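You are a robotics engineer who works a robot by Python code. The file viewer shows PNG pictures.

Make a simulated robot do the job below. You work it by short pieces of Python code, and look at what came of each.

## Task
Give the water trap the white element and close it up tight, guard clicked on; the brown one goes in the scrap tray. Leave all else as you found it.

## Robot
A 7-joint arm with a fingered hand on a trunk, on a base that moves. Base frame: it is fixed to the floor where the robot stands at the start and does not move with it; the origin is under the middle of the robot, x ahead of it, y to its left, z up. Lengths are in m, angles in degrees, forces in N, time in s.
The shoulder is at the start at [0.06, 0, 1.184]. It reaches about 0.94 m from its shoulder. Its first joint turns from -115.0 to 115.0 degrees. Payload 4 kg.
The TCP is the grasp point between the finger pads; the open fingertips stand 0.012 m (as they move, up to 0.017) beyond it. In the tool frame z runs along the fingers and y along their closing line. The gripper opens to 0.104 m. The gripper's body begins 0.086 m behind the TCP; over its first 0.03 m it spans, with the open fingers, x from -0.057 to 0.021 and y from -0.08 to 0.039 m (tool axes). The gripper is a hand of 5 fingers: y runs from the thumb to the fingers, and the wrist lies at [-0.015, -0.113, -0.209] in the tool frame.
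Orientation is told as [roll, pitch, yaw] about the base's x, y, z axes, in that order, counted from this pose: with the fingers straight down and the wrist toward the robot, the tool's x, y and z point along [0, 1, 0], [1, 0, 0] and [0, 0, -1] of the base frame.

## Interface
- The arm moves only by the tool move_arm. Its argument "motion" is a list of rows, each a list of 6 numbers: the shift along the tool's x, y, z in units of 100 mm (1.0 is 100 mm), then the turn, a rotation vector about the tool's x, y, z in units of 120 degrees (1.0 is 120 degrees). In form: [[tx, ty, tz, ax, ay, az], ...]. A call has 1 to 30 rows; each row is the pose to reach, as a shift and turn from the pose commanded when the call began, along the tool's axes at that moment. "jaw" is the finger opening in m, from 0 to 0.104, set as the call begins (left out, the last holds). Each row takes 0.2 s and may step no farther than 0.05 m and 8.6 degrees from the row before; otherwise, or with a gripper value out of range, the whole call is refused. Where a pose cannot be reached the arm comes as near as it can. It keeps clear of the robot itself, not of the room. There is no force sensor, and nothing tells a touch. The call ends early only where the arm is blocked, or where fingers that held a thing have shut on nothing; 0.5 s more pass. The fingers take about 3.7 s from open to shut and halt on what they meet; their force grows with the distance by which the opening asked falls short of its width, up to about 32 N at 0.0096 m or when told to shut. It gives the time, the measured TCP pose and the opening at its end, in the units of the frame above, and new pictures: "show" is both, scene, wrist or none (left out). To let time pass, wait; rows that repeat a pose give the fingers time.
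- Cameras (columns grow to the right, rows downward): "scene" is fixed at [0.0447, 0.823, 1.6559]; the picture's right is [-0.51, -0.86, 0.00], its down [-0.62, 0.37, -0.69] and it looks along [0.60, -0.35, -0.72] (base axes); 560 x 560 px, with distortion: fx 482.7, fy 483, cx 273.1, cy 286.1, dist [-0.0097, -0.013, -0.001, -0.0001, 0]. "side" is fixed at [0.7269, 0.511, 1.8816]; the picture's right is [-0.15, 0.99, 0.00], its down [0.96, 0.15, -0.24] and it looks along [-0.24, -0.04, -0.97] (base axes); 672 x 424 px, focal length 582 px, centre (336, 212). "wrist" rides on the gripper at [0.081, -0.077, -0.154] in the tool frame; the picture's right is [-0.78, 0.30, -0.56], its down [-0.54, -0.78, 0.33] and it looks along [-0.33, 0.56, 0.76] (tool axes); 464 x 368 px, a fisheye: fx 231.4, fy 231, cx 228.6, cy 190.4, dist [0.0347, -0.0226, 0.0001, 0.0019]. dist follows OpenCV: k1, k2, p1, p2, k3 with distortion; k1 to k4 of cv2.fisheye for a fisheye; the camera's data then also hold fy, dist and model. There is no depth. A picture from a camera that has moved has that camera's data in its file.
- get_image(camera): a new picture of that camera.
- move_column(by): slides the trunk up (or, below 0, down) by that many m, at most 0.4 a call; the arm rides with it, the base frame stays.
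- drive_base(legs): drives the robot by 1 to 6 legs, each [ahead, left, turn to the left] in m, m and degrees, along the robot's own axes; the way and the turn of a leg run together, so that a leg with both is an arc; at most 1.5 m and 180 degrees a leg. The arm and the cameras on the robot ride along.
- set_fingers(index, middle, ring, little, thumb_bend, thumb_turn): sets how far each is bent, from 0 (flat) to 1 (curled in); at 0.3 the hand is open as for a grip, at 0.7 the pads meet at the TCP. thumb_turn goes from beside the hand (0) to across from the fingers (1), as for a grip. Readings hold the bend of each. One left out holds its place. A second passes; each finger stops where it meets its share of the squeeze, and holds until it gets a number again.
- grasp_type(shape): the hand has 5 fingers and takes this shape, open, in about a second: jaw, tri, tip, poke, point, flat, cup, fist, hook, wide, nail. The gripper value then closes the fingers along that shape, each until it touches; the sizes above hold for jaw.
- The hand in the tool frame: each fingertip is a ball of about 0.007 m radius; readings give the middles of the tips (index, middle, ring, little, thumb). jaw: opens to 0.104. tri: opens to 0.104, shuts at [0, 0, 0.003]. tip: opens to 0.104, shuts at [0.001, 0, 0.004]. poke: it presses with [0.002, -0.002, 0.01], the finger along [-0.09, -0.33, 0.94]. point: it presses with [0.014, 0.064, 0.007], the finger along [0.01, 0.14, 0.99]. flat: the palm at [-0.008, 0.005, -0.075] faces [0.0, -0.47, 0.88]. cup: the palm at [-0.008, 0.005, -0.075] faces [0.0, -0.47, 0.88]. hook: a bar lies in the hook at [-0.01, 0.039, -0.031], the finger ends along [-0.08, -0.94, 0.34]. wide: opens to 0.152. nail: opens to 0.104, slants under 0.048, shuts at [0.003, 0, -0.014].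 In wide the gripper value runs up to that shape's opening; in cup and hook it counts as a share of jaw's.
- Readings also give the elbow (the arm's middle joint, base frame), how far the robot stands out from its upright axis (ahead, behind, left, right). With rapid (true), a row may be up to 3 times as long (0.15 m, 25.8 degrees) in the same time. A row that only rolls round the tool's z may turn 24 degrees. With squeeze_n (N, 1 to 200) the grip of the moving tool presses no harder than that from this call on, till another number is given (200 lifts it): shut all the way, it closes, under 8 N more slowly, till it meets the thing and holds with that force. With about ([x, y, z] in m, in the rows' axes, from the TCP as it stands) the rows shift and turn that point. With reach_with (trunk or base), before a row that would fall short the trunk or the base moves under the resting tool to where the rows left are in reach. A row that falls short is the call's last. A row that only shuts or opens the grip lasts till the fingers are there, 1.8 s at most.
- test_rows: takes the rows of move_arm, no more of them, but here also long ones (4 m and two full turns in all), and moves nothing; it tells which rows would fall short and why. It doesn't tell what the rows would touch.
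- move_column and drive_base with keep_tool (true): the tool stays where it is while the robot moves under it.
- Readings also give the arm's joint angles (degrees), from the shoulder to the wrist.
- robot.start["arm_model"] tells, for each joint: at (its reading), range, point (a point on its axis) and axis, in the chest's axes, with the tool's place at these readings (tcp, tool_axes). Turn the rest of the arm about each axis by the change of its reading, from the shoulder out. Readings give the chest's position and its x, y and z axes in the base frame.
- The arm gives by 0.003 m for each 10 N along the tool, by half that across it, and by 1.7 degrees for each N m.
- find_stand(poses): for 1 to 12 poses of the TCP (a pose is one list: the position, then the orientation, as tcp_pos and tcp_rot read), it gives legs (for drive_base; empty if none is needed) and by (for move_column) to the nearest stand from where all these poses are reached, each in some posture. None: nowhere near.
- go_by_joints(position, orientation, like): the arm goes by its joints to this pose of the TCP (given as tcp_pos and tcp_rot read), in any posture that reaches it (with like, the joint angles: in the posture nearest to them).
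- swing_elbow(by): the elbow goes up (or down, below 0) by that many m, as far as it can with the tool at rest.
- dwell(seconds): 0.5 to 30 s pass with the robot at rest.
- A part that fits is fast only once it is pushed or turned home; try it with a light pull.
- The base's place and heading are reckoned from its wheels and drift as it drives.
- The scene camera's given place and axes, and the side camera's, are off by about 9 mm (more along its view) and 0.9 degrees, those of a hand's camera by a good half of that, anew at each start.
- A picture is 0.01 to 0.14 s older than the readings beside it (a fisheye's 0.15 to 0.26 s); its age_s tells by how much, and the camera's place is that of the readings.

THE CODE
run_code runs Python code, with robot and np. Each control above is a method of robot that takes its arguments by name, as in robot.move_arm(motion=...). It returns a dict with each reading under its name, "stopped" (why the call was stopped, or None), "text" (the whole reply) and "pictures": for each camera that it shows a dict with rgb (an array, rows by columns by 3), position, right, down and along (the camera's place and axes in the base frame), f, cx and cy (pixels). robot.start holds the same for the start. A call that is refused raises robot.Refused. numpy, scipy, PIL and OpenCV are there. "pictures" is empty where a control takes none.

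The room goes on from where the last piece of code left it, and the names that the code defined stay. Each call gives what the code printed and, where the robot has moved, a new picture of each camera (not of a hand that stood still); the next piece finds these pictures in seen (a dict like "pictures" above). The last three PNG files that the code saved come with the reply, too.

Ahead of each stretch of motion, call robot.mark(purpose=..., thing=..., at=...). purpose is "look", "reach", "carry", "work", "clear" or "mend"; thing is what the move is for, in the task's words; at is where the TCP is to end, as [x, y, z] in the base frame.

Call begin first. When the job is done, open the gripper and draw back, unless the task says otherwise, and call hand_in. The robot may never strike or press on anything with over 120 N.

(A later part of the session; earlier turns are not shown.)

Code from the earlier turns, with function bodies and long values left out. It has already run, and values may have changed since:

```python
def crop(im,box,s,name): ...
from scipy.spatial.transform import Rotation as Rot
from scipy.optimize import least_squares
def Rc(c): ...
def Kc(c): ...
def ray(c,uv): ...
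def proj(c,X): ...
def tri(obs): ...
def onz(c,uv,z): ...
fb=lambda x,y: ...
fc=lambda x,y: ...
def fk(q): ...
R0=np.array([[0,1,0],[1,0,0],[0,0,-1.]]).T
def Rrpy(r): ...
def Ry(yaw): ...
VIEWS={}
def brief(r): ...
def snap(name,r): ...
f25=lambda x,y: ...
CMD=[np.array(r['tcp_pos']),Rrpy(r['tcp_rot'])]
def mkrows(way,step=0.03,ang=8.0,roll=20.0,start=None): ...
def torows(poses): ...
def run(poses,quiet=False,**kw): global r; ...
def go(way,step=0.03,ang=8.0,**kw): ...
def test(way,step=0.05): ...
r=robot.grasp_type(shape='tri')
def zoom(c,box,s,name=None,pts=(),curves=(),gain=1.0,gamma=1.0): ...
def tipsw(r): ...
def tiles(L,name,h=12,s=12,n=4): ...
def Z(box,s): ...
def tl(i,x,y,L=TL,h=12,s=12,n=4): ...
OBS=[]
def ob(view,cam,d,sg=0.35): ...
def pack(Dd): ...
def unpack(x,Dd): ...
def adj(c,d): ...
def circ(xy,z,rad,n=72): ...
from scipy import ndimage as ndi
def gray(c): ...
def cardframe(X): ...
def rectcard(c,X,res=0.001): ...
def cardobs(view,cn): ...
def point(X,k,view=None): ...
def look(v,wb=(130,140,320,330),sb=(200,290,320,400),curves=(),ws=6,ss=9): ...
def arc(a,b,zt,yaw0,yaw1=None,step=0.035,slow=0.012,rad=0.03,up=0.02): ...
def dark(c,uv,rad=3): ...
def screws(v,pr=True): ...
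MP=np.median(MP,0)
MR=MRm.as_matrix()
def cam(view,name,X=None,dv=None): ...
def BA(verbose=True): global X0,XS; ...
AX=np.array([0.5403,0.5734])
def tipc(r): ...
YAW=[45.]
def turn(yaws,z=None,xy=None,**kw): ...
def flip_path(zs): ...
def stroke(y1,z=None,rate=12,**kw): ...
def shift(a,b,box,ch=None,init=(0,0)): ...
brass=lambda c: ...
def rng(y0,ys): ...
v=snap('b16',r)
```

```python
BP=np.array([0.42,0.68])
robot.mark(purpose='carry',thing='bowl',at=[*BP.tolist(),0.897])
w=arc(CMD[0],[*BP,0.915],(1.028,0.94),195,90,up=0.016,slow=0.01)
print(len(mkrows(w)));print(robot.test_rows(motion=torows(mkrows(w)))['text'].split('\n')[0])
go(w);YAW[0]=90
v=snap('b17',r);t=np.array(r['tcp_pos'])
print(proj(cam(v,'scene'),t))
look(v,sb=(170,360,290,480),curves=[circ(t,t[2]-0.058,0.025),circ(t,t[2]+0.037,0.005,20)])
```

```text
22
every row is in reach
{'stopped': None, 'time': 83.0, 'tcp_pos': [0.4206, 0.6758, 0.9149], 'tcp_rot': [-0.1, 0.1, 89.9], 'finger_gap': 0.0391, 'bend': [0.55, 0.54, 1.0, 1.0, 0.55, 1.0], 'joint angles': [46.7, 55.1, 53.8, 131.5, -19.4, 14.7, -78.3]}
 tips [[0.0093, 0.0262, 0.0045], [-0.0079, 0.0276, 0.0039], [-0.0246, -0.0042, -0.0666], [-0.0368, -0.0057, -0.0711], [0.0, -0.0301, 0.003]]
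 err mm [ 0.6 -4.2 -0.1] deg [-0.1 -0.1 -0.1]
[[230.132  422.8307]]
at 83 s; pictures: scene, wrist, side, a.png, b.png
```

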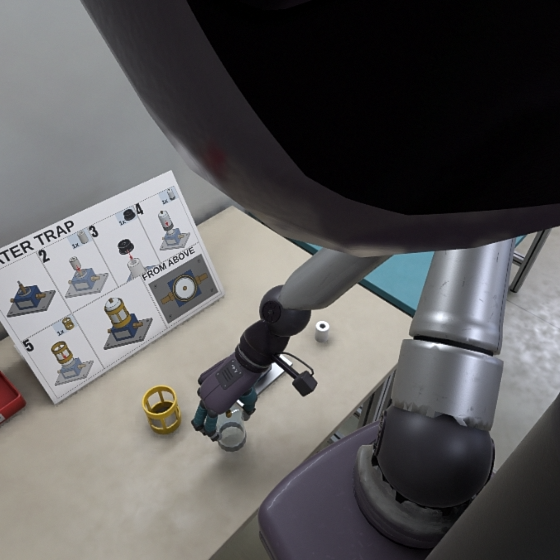

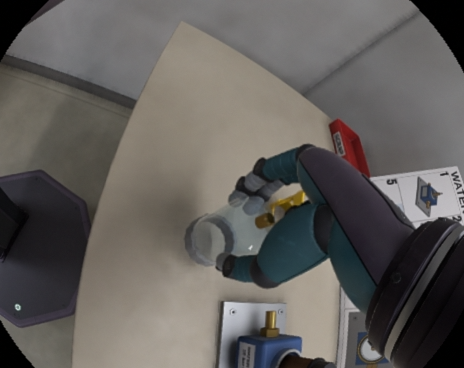

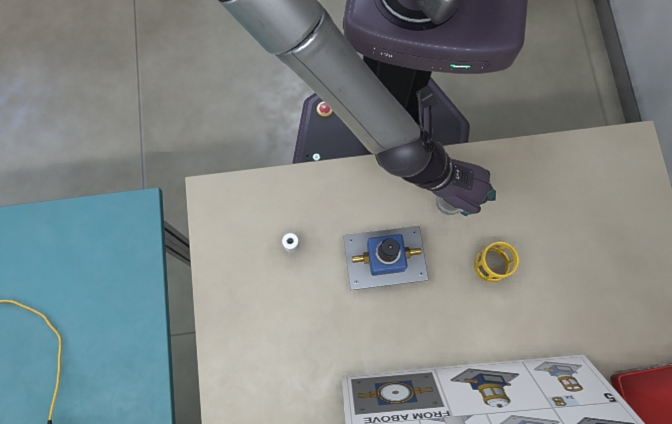

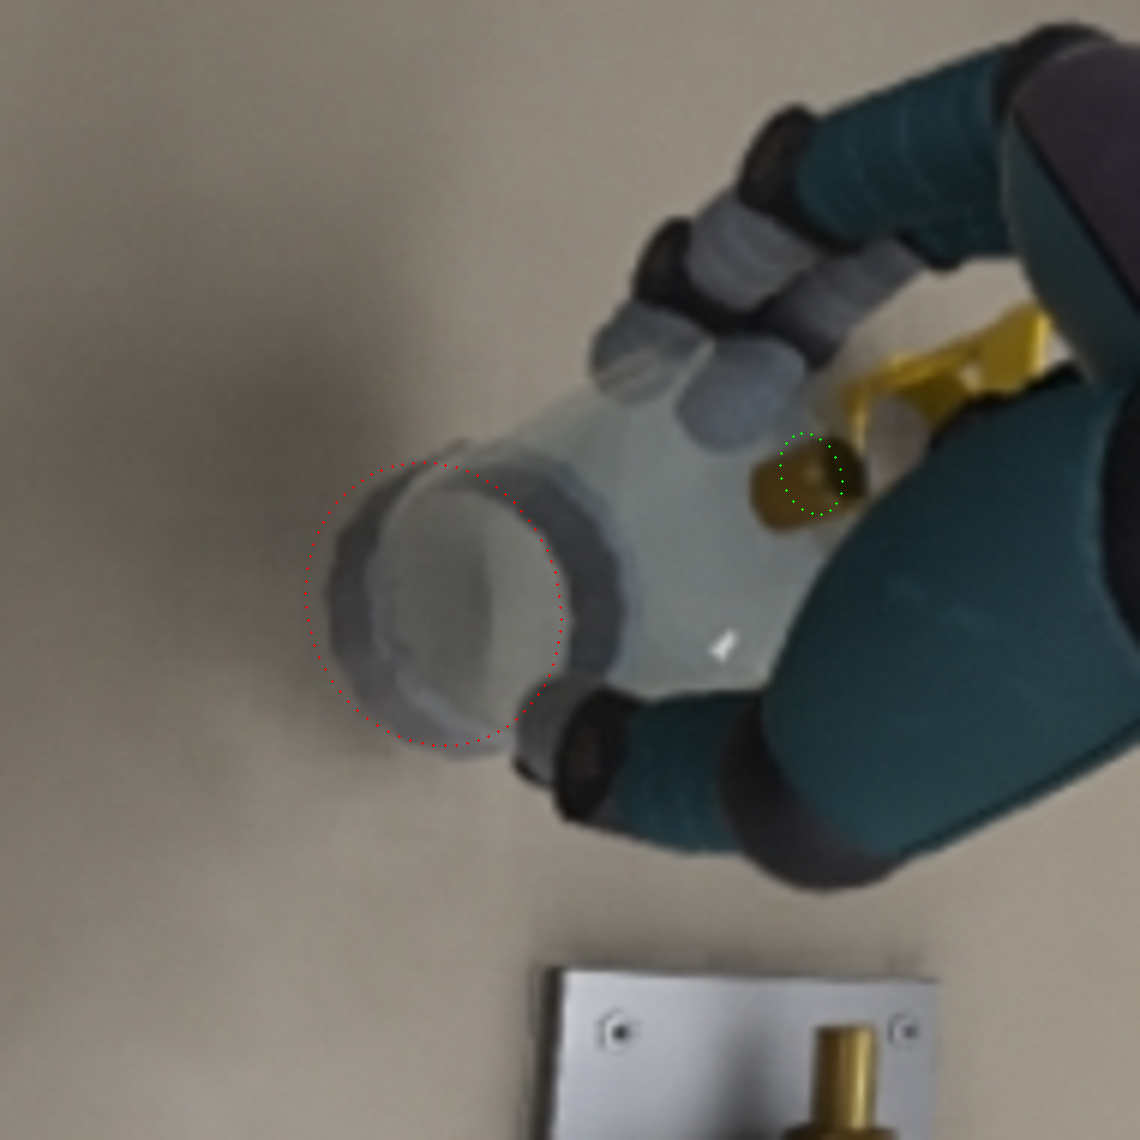

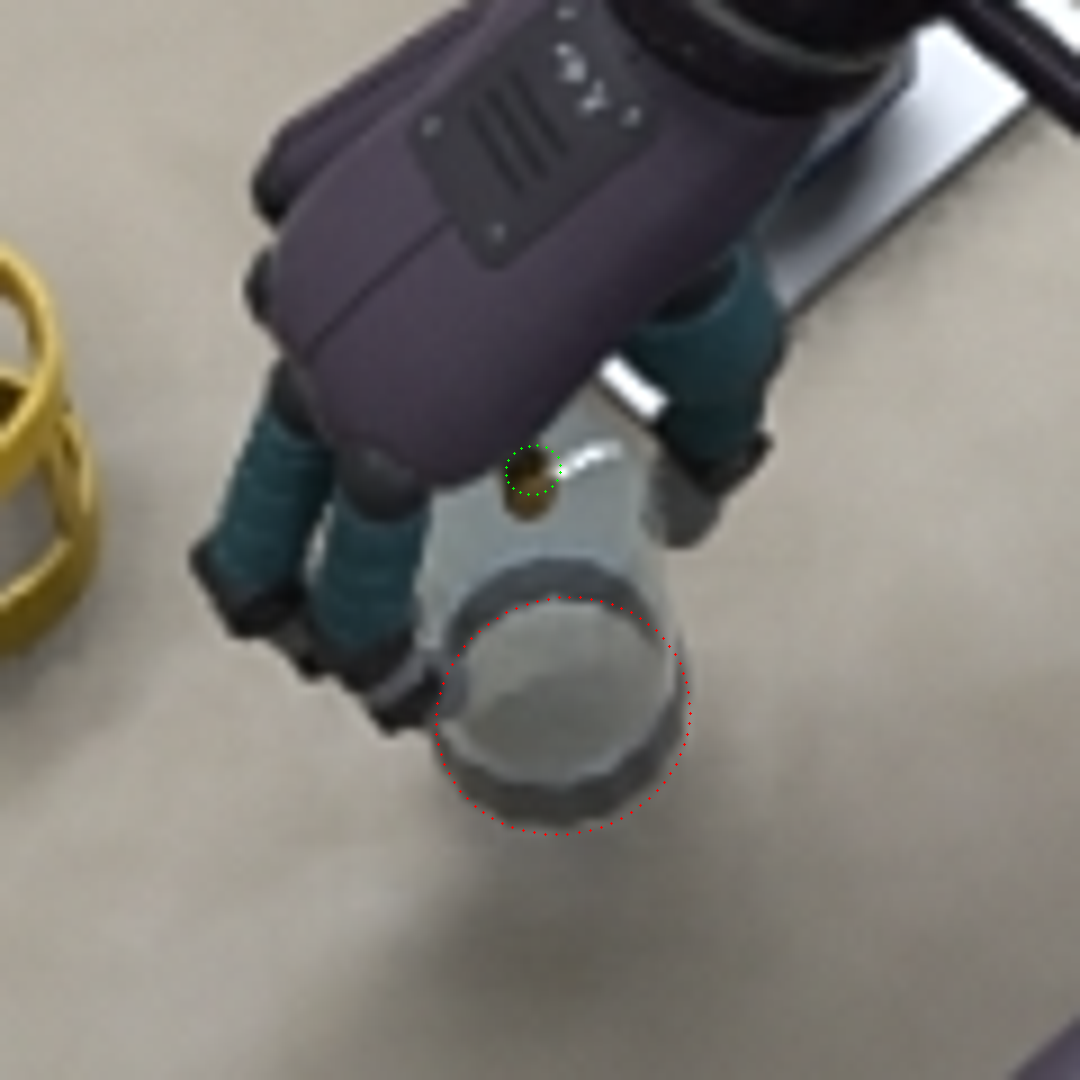

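```python
go([([*BP,0.901],90,0.007),([*BP,0.895],90,0.003)])
snap('b18',r)
```

```text
{'stopped': None, 'time': 84.2, 'tcp_pos': [0.4205, 0.6796, 0.897], 'tcp_rot': [-0.1, 0.0, 89.9], 'finger_gap': 0.0392, 'bend': [0.55, 0.54, 1.0, 1.0, 0.55, 1.0], 'joint angles': [44.1, 57.7, 50.4, 130.6, -20.9, 12.0, -78.8]}
 tips [[0.0093, 0.0262, 0.0045], [-0.0079, 0.0276, 0.0039], [-0.0246, -0.0042, -0.0666], [-0.0368, -0.0057, -0.0711], [0.0, -0.0301, 0.003]]
 err mm [ 0.5 -0.4  2. ] deg [-0.  -0.1 -0.1]
at 84 s; pictures: scene, wrist, side
```

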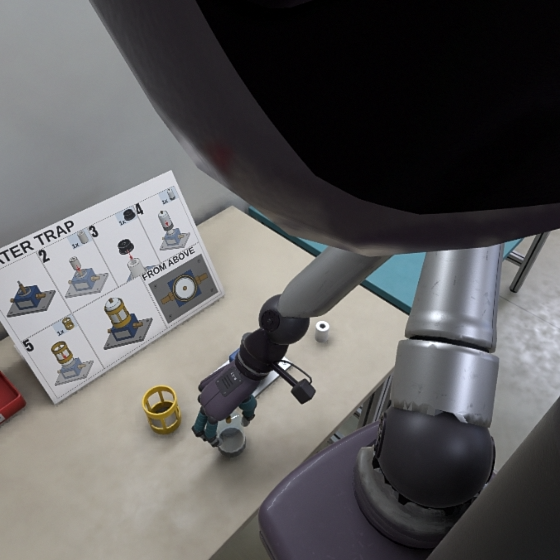

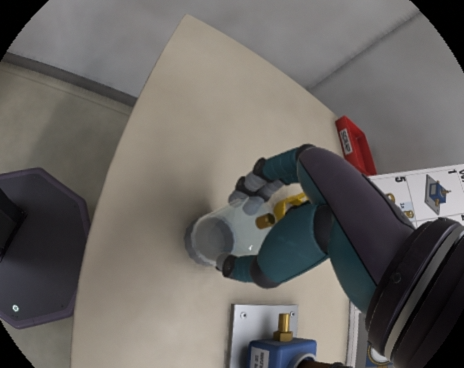

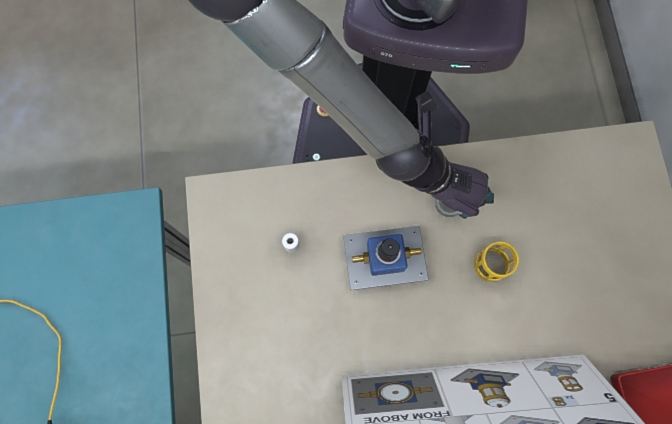

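```python
robot.mark(purpose='clear',thing='bowl',at=[*BP.tolist(),0.95])
run([(np.r_[BP,0.8955],CMD[1])]*4,jaw=0.068)
snap('b19',r)
OBS[:]=[o for o in OBS if not(o[0]=='b0' and o[1]=='wrist' and not o[2].startswith('tip'))]
for n,ks in(('b1','h1 h2 h3'),('b5','h1 h3 h4'),('b10','h1 h3 h4'),('b14','h1 h3 h4'),('b2','h2 h3 h4'),('b16','h1 h3 h4'),('b19','h1 h2')):
    d={k:u for k,u in screws(VIEWS[n],False).items() if k in ks};ob(n,'wrist',d,0.25)
    c=cam(VIEWS[n],'wrist');u=proj(c,XS['white'])[0]
    if 15<u[0]<300 and 15<u[1]<345:
        x,y=np.round(u).astype(int);g=gray(c)[y-9:y+10,x-9:x+10];lab,_=ndi.label(g<0.7*g.max());m=ndi.binary_dilation(lab==lab[9,9]);wt=m*np.clip((g.max()*0.95-g)/(0.4*g.max()),0,1)
        cy,cx=ndi.center_of_mass(wt);print(n,list(d),u,(x-9+cx,y-9+cy),m.sum());ob(n,'wrist',dict(white=(x-9+cx,y-9+cy)),0.3)
ob('b1','wrist',cardobs('b1','wrist'),0.25)
BA()
```

```text
{'stopped': None, 'time': 86.0, 'tcp_pos': [0.4211, 0.6793, 0.8956], 'tcp_rot': [-0.1, 0.1, 89.9], 'finger_gap': 0.0681, 'bend': [0.44, 0.44, 0.95, 0.96, 0.44, 0.99], 'joint angles': [44.0, 57.8, 50.2, 130.6, -20.9, 11.9, -78.8]}
 tips [[0.009, 0.0409, 0.0034], [-0.0081, 0.0408, 0.0041], [-0.0253, -0.0069, -0.0557], [-0.0378, -0.0076, -0.0619], [-0.0002, -0.0422, 0.0027]]
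 err mm [ 1.1 -0.7  0.1] deg [-0.1 -0.1 -0.1]
b5 ['h1', 'h3', 'h4'] [145.6841 111.5313] (np.float64(146.73939355534318), np.float64(111.54648289371866)) 83
b10 ['h1', 'h3', 'h4'] [145.5059 112.1937] (np.float64(145.79000054593274), np.float64(112.8188992823647)) 80
b14 ['h1', 'h3', 'h4'] [145.351  112.4463] (np.float64(145.80879327971184), np.float64(112.6622289426533)) 80
b2 ['h2', 'h3', 'h4'] [ 36.4068 290.7187] (np.float64(37.53497678548999), np.float64(292.664908704965)) 177
b16 ['h1', 'h3', 'h4'] [ 91.5701 134.7632] (np.float64(89.987515090165), np.float64(135.981157602653)) 105
sc [ 0.0059 -0.0026 -0.0035  0.0051  0.0029 -0.0033] +- [0.0031 0.0027 0.0025 0.0029 0.0034 0.0025]
si [ 0.0031 -0.0018  0.0001  0.0034  0.0003  0.0095] +- [0.0026 0.0032 0.0027 0.0031 0.0026 0.0034]
wr [-0.0073  0.0026 -0.0042 -0.0036 -0.0021  0.005 ] +- [0.0006 0.0007 0.0008 0.0026 0.0024 0.0027]
ax [0.5401 0.5741] +- [0.0004 0.0003]
pl [-0.0002  0.0001  0.2702  0.8478  0.0496  0.0695  0.038   0.0581  0.0024] +- [0.0003 0.0002 0.0033 0.0009 0.0002 0.0003 0.0001 0.0002 0.0005]
zd [0.9892] +- [0.0008]
zs [0.9487] +- [0.001]
white [0.5404 0.4031 0.8795] +- [0.0007 0.0007 0.0009]
tc [0.4408 0.1834 0.8377] +- [0.0017 0.0019 0.0025]
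v_pre [ 0.0009  0.001   0.0002  0.0009 -0.001  -0.0103] +- [0.0004 0.0004 0.0005 0.0018 0.002  0.0017]
v_drive [-0.001  -0.0006  0.001   0.0015  0.0004  0.0025] +- [0.0006 0.0005 0.0006 0.0022 0.0023 0.0018]
v_g0 [ 0.0001 -0.0004  0.0003 -0.0004 -0.0006  0.0032] +- [0.0004 0.0004 0.0004 0.0017 0.0019 0.0016]
v_b0 [-0.0001 -0.0001 -0.0001 -0.0002  0.0001  0.0001] +- [0.0007 0.0006 0.0007 0.004  0.004  0.0039]
v_g2 [-0.0003 -0.0001 -0.0004 -0.0018  0.0001  0.0023] +- [0.0004 0.0004 0.0005 0.0018 0.002  0.0017]
v_g5 [-0.      0.0001 -0.0004 -0.0021  0.0008  0.0012] +- [0.0006 0.0006 0.0006 0.0023 0.0024 0.0025]
v_b1 [ 0.0007  0.0006 -0.0005  0.0004  0.0008  0.0012] +- [0.0004 0.0004 0.0005 0.0018 0.0022 0.0017]
v_b5 [0.0004 0.0002 0.0002 0.0005 0.0005 0.0034] +- [0.0005 0.0005 0.0005 0.0032 0.0036 0.0025]
v_b10 [-0.0004 -0.0004  0.0006 -0.0004  0.0023  0.0027] +- [0.0005 0.0005 0.0005 0.0032 0.0038 0.0024]
v_b14 [ 0.     -0.0002 -0.     -0.0004  0.0005  0.0005] +- [0.0005 0.0005 0.0005 0.0031 0.0036 0.0023]
v_b2 [ 0.0001 -0.0001 -0.0002 -0.0003 -0.0014 -0.0095] +- [0.0005 0.0005 0.0005 0.0035 0.0034 0.0024]
v_b16 [ 0.      0.0002 -0.0003 -0.0022 -0.0002 -0.0142] +- [0.0005 0.0005 0.0005 0.0033 0.0035 0.0028]
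v_b19 [-0.0005  0.     -0.0004  0.0005  0.0014  0.0009] +- [0.0007 0.0005 0.0007 0.0039 0.0034 0.0032]
('pre', 'wrist', 'tip0') [-0.5843 -0.3144]
('pre', 'wrist', 'tip1') [-0.1667 -1.8286]
('pre', 'wrist', 'tip4') [-0.2254  1.6171]
('pre', 'scene', 'tip0') [-0.6698 -0.3505]
('pre', 'scene', 'tip4') [-0.0936  0.271 ]
('g0', 'wrist', 'f14') [0.2405 0.644 ]
('g0', 'wrist', 'tip0') [-0.2301  1.2197]
('g0', 'scene', 'tip0') [ 1.2838 -0.2659]
('g0', 'scene', 'tip4') [0.692 0.169]
('b0', 'wrist', 'tip0') [ 0.1576 -0.1485]
('b0', 'wrist', 'tip1') [-0.3242 -0.3891]
('b0', 'scene', 'tip0') [-0.2443 -0.2228]
('b0', 'scene', 'tip1') [-0.2026 -0.0233]
('b0', 'scene', 'tip4') [0.2072 0.168 ]
cost 57.852430105501654 248
at 86 s; pictures: scene, wrist, side
```

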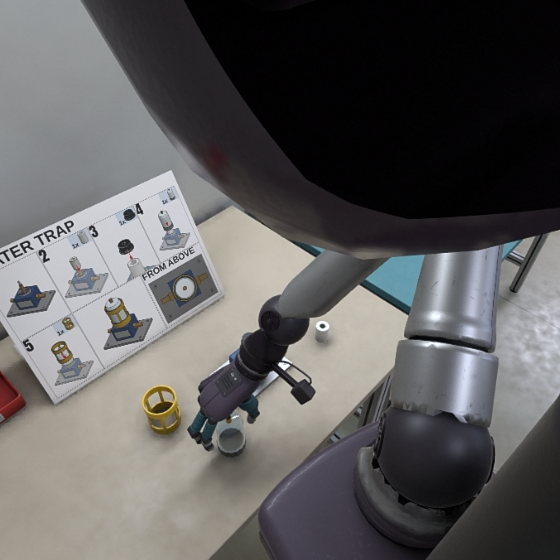

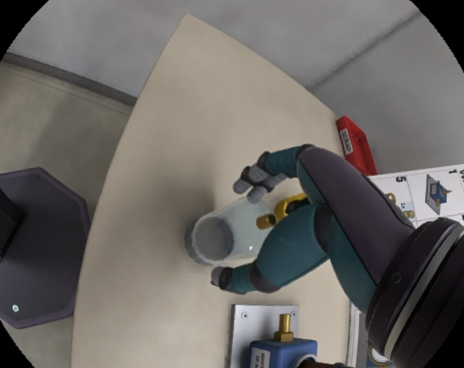

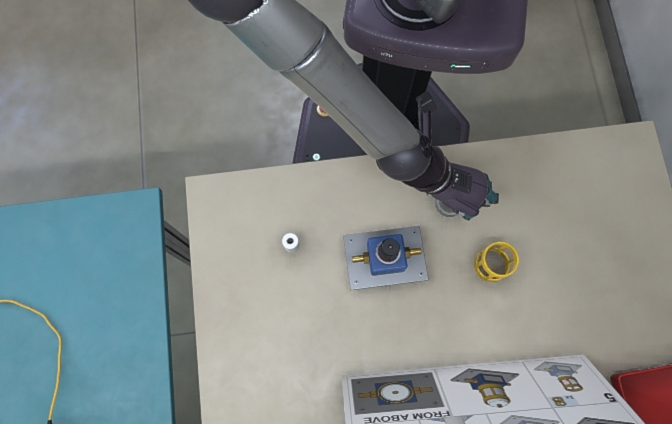

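```python
AX=np.array([0.5401,0.5741]);ZT=0.8396
robot.mark(purpose='reach',thing='black retainer on the element',at=[*AX.tolist(),0.947])
w=[([*BP,0.92],85),([*BP,0.945],77)]+arc([*BP,0.945],[*AX,0.985],(0.945,0.99),77,5,slow=0.005)
go(w,jaw=0.05);YAW[0]=5
v=snap('n0',r);screws(v)
C=[circ(AX,0.9487,0.0135,40),circ(AX,0.938,0.016,40),circ(AX,0.896,0.02,40)]
look(v,wb=(140,190,250,290),ws=11,sb=(220,315,285,390),ss=15,curves=C,)
zoom(v['scene'],(230,322,270,372),22,'c.png',gamma=0.6)
```

```text
{'stopped': None, 'time': 89.1, 'tcp_pos': [0.5404, 0.5752, 0.9861], 'tcp_rot': [-0.1, 0.1, 5.1], 'finger_gap': 0.0494, 'bend': [0.51, 0.51, 0.95, 0.96, 0.5, 1.0], 'joint angles': [28.9, 23.9, 30.6, 133.5, 27.2, -12.6, -38.9]}
 tips [[0.0089, 0.0322, 0.0046], [-0.0086, 0.0315, 0.0038], [-0.0253, -0.0069, -0.0557], [-0.0363, -0.0085, -0.0619], [0.0004, -0.0334, 0.0033]]
 err mm [0.3 1.1 1.1] deg [-0.11  0.09  0.1 ]
h1 [143.263  208.2335] 46 px [-1.74  0.01] mm [-1.5  1.9]
h2 [126.2759 264.8609] 35 px [-2.08  0.47] mm [-1.9  1.9]
h3 [208.8432 287.1854] 36 px [-1.57  0.76] mm [-2.1  1.7]
h4 [215.9914 236.3305] 41 px [-3.24  0.55] mm [-3.8  4.3]
at 89 s; pictures: scene, wrist, side, a.png, b.png, c.png
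```

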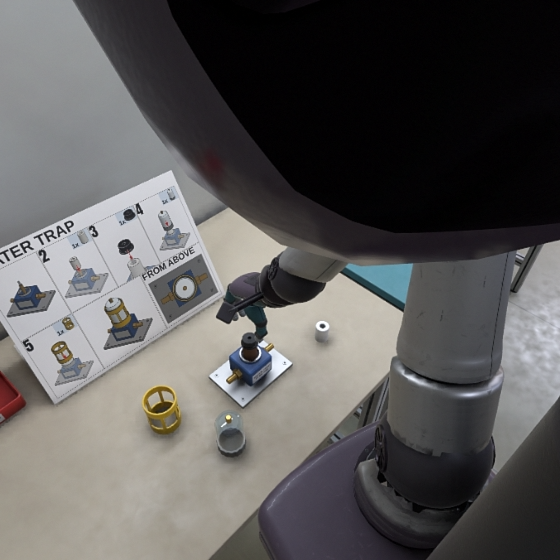

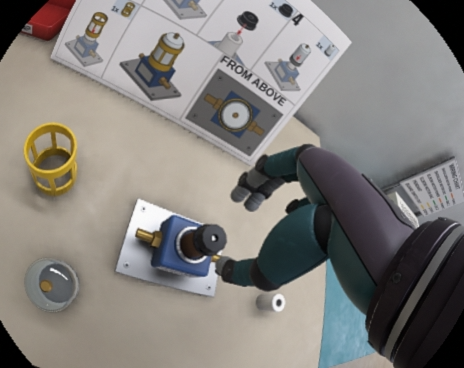

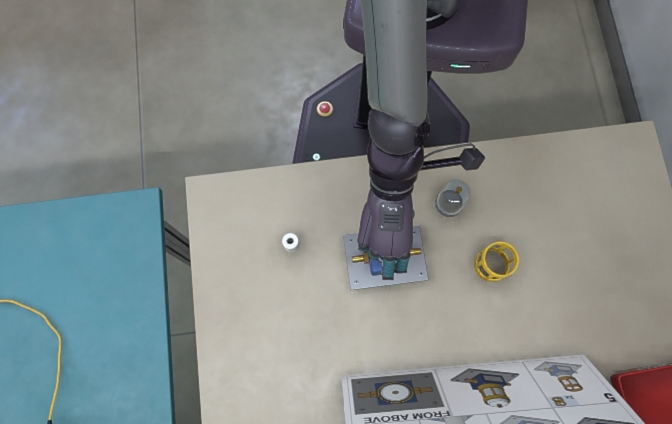

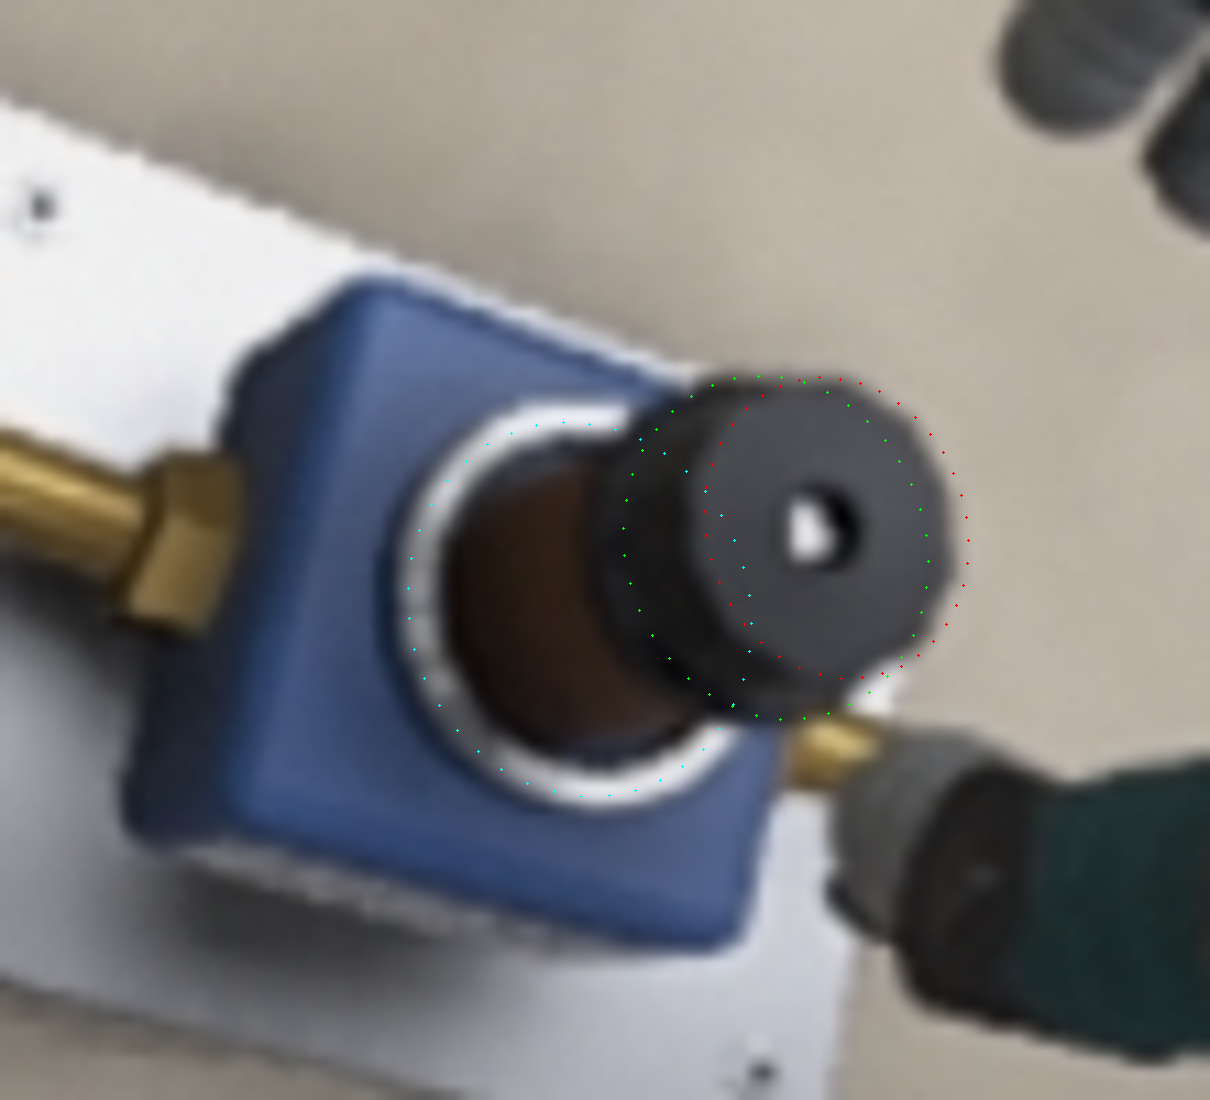

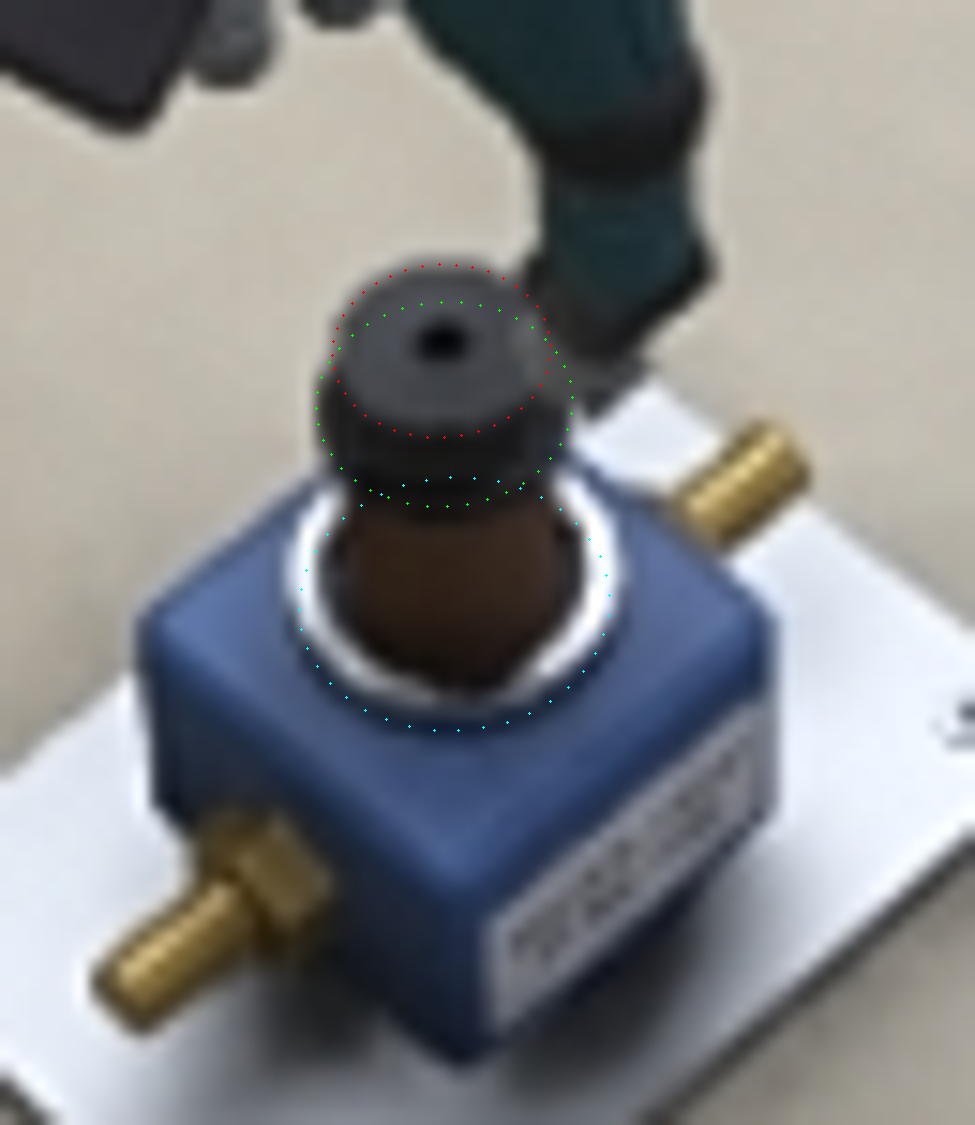

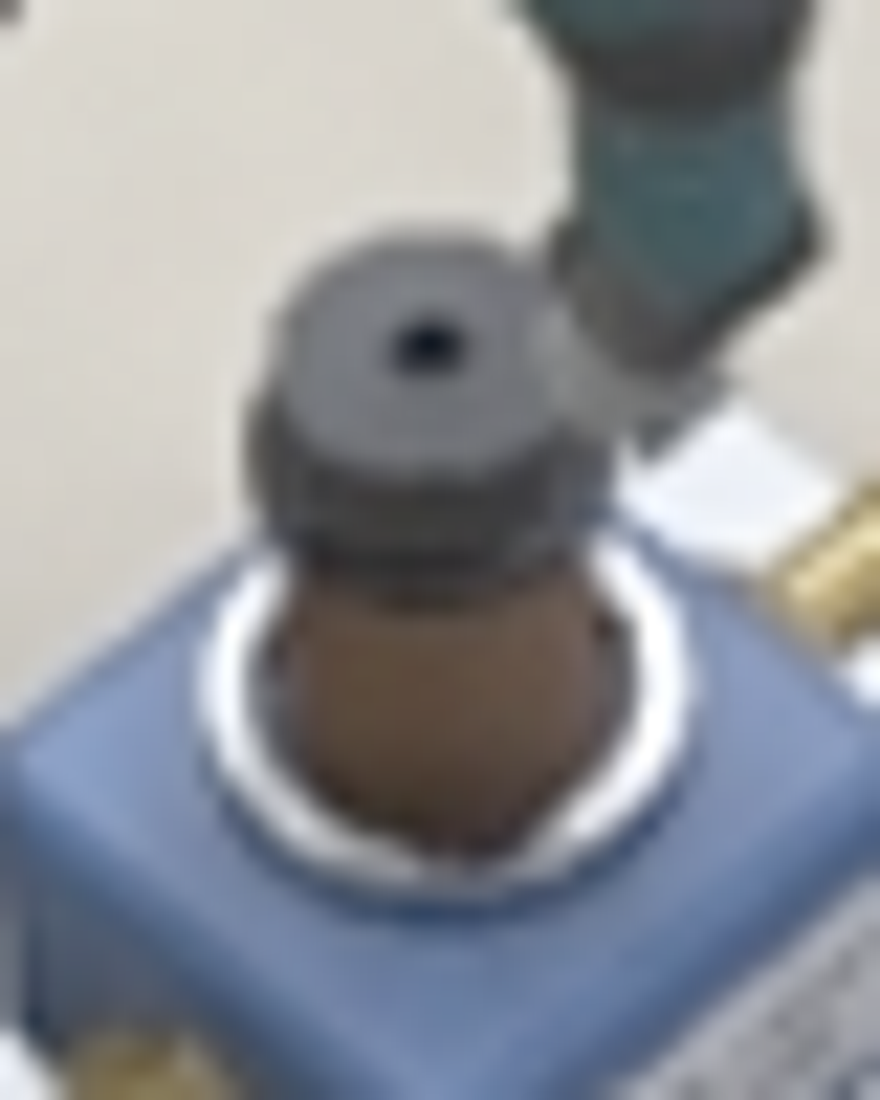

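```python
zoom(v['wrist'],(205,0,305,70),12,'a.png',gamma=0.55)
def localize(name,ks='h1 h2 h3 h4',card=True,extra={},pv=(0.002,0.006)):
    v=VIEWS[name];v.pop('dv',None);d={k:u for k,u in screws(v,False).items() if k in ks}
    if card:d.update(cardobs(name,'wrist'))
    d.update(extra)
    X=np.array([point(XS,k) for k in d]);U=np.array(list(d.values()))
    s=least_squares(lambda dv:np.r_[((proj(cam(v,'wrist',dv=dv),X)-U)/0.25).ravel(),dv/np.r_[[pv[0]]*3,pv[1]/2,pv[1]/2,pv[1]*2]],np.zeros(6),x_scale=0.01,loss='soft_l1')
    v['dv']=s.x;c=v['wrist'];R=Rc(c)@MR.T;t=c['position']-R@MP+s.x[:3];R=Rot.from_rotvec(s.x[3:]).as_matrix()@Rot.from_matrix(R).as_matrix()
    v['T']=(t,R);print(name,len(d),'pts rms',round(float(np.sqrt((s.fun[:-6]**2).mean())*0.25),2),'tcp',t,'to axis mm',((t[:2]-AX)*1000).round(1),'rpy',Rot.from_matrix(R@R0.T).as_euler('xyz',degrees=True).round(2))
    return t,R
localize('n0',ks='h1 h2 h3')
for n in('b1','g0'):localize(n,ks='h1 h2 h3')
C=[circ(AX,0.9505,0.0135,40),circ(AX,0.9355,0.016,40),circ(AX,0.902,0.021,40)]
for nm,cn,box,s in(('b.png','wrist',(165,210,235,275),16),('c.png','scene',(230,322,270,372),22)):
    c=cam(v,cn);zoom(c,box,s,nm,curves=[proj(c,x) for x in C],gamma=0.55)
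```

```text
n0 21 pts rms 0.16 tcp [0.5416 0.5744 0.9859] to axis mm [1.5 0.3] rpy [-0.03 -0.04  5.16]
b1 24 pts rms 0.06 tcp [0.5397 0.5733 0.9507] to axis mm [-0.4 -0.8] rpy [ 0.05 -0.26 45.34]
g0 24 pts rms 0.11 tcp [0.5396 0.5728 0.9548] to axis mm [-0.5 -1.3] rpy [-0.1  -0.01 49.95]
at 89 s; pictures: a.png, b.png, c.png
```

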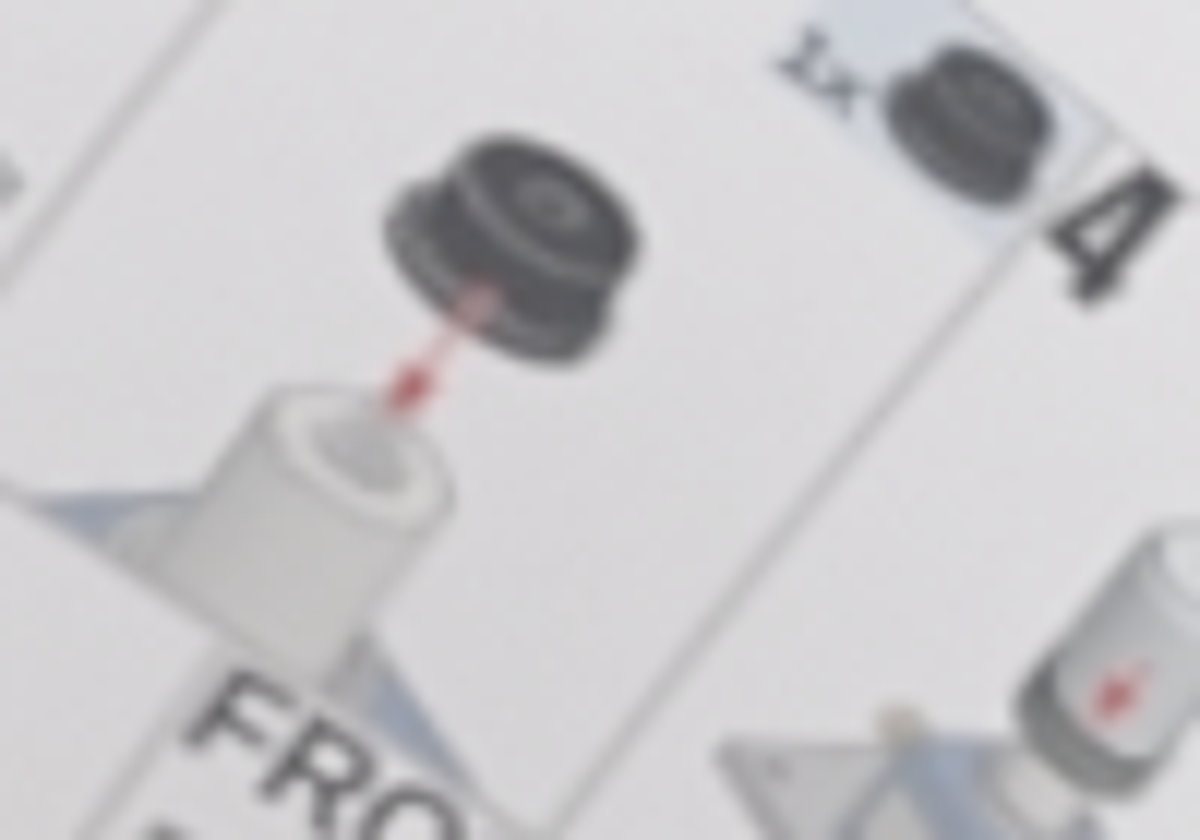

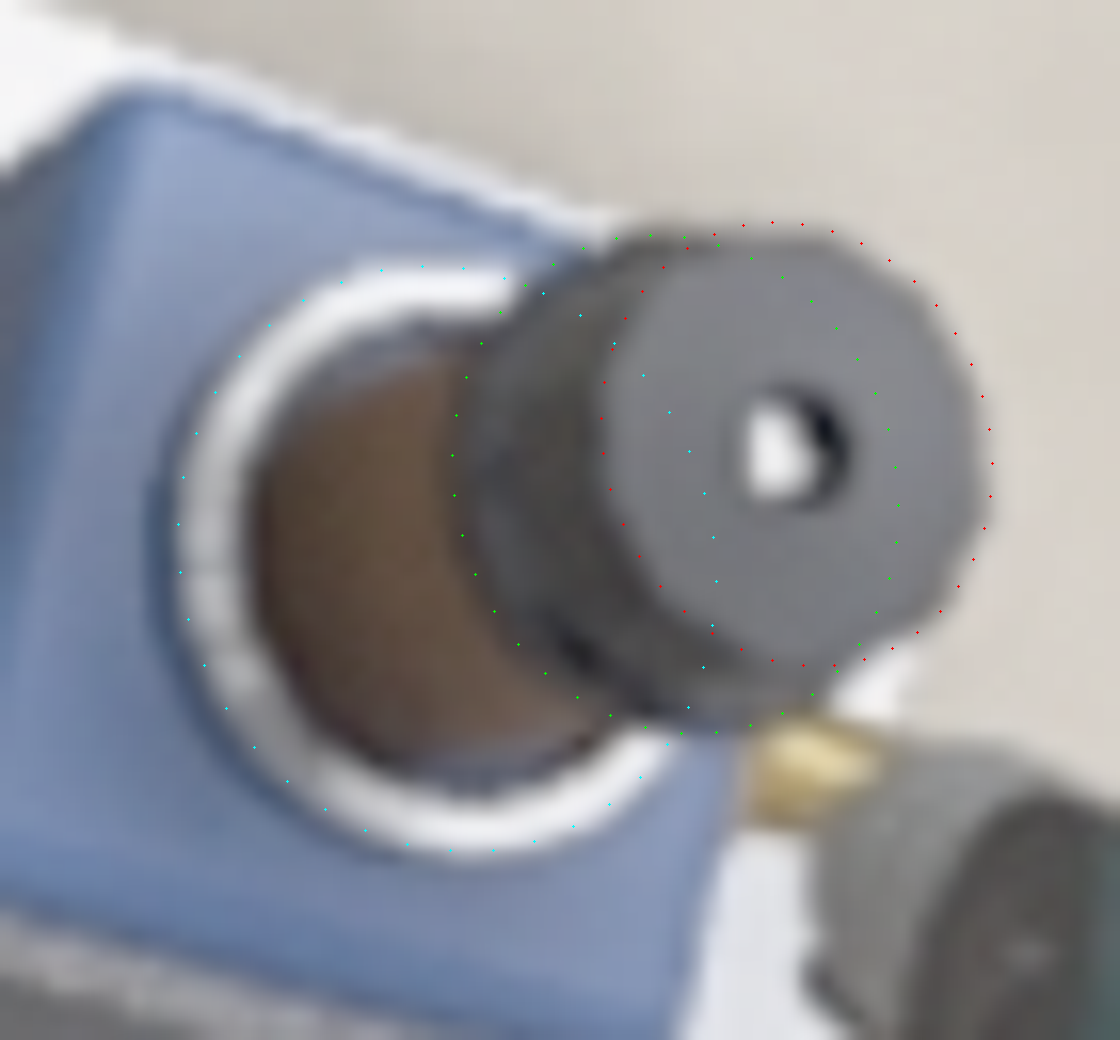

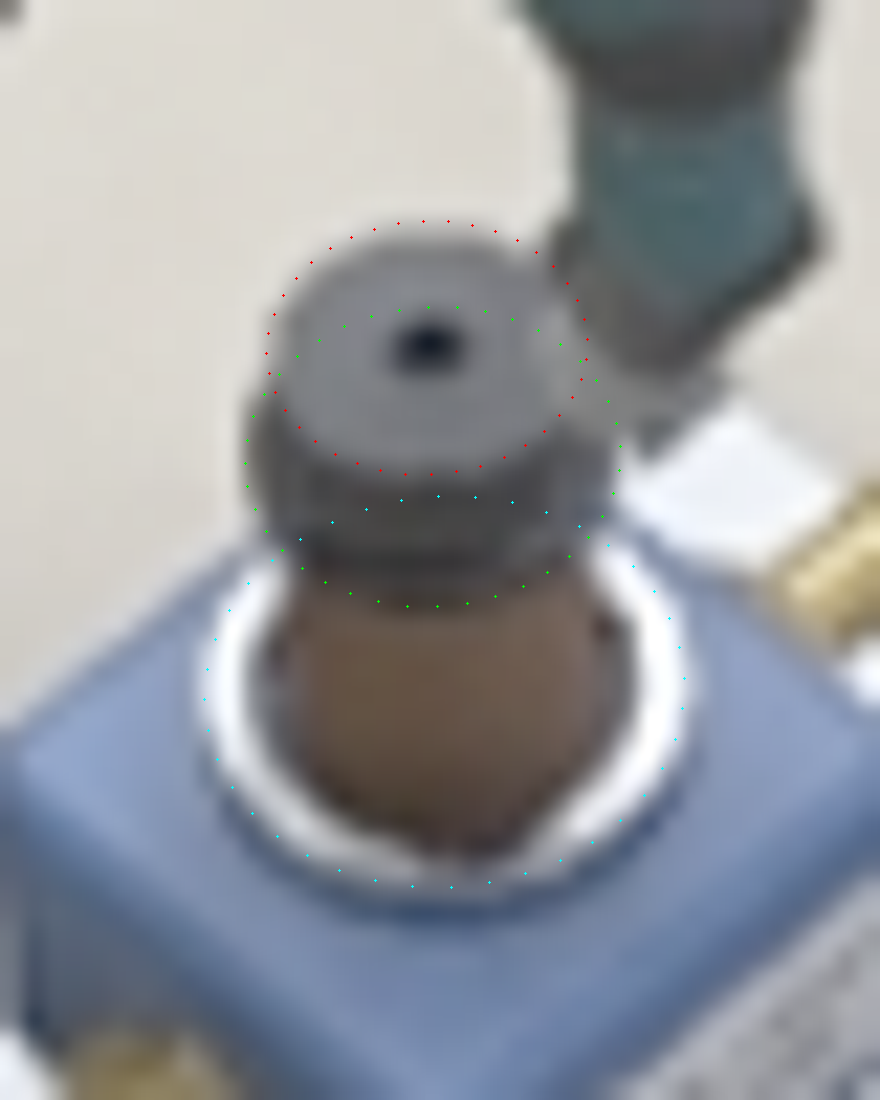

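```python
robot.mark(purpose='reach',thing='black retainer',at=[*AX.tolist(),0.948])
L=[(0.985,y) for y in(-5,-23,-43,-63,-80)]+[(0.985-0.0375*i/6,-80-8.5*i) for i in range(1,7)]+[(0.9475,-137),(0.9475,-140)]
run([(np.r_[AX,z],Ry(y)) for z,y in L],jaw=0.042);YAW[0]=-140
v=snap('n1',r);screws(v);localize('n1',ks='h1 h3 h4',card=False)
look(v,curves=[circ(AX,0.950,0.013,40)])
```

```text
{'stopped': None, 'time': 92.2, 'tcp_pos': [0.5422, 0.5738, 0.9487], 'tcp_rot': [-0.2, 0.2, -139.8], 'finger_gap': 0.042, 'bend': [0.54, 0.54, 0.95, 0.96, 0.53, 1.0], 'joint angles': [-0.5, 47.1, 16.9, 94.7, 152.5, -77.1, -9.7]}
 tips [[0.0088, 0.0279, 0.004], [-0.0096, 0.0283, 0.0039], [-0.0256, -0.0074, -0.0551], [-0.0375, -0.0084, -0.0614], [0.0006, -0.0292, 0.0031]]
 err mm [ 2.1 -0.3  1.2] deg [ 0.28 -0.02  0.2 ]
h1 [198.371  302.6705] 22 px [-0.86  0.33] mm [ 1.2 -0.2]
h3 [182.6914 190.1321] 31 px [-0.52  0.5 ] mm [1.  0.4]
h4 [135.01   223.3164] 38 px [-0.24 -0.2 ] mm [ 0.2 -0.3]
n1 3 pts rms 0.15 tcp [0.5415 0.5728 0.949 ] to axis mm [ 1.4 -1.3] rpy [  -0.14    0.13 -139.62]
at 92 s; pictures: scene, wrist, side, a.png, b.png
```

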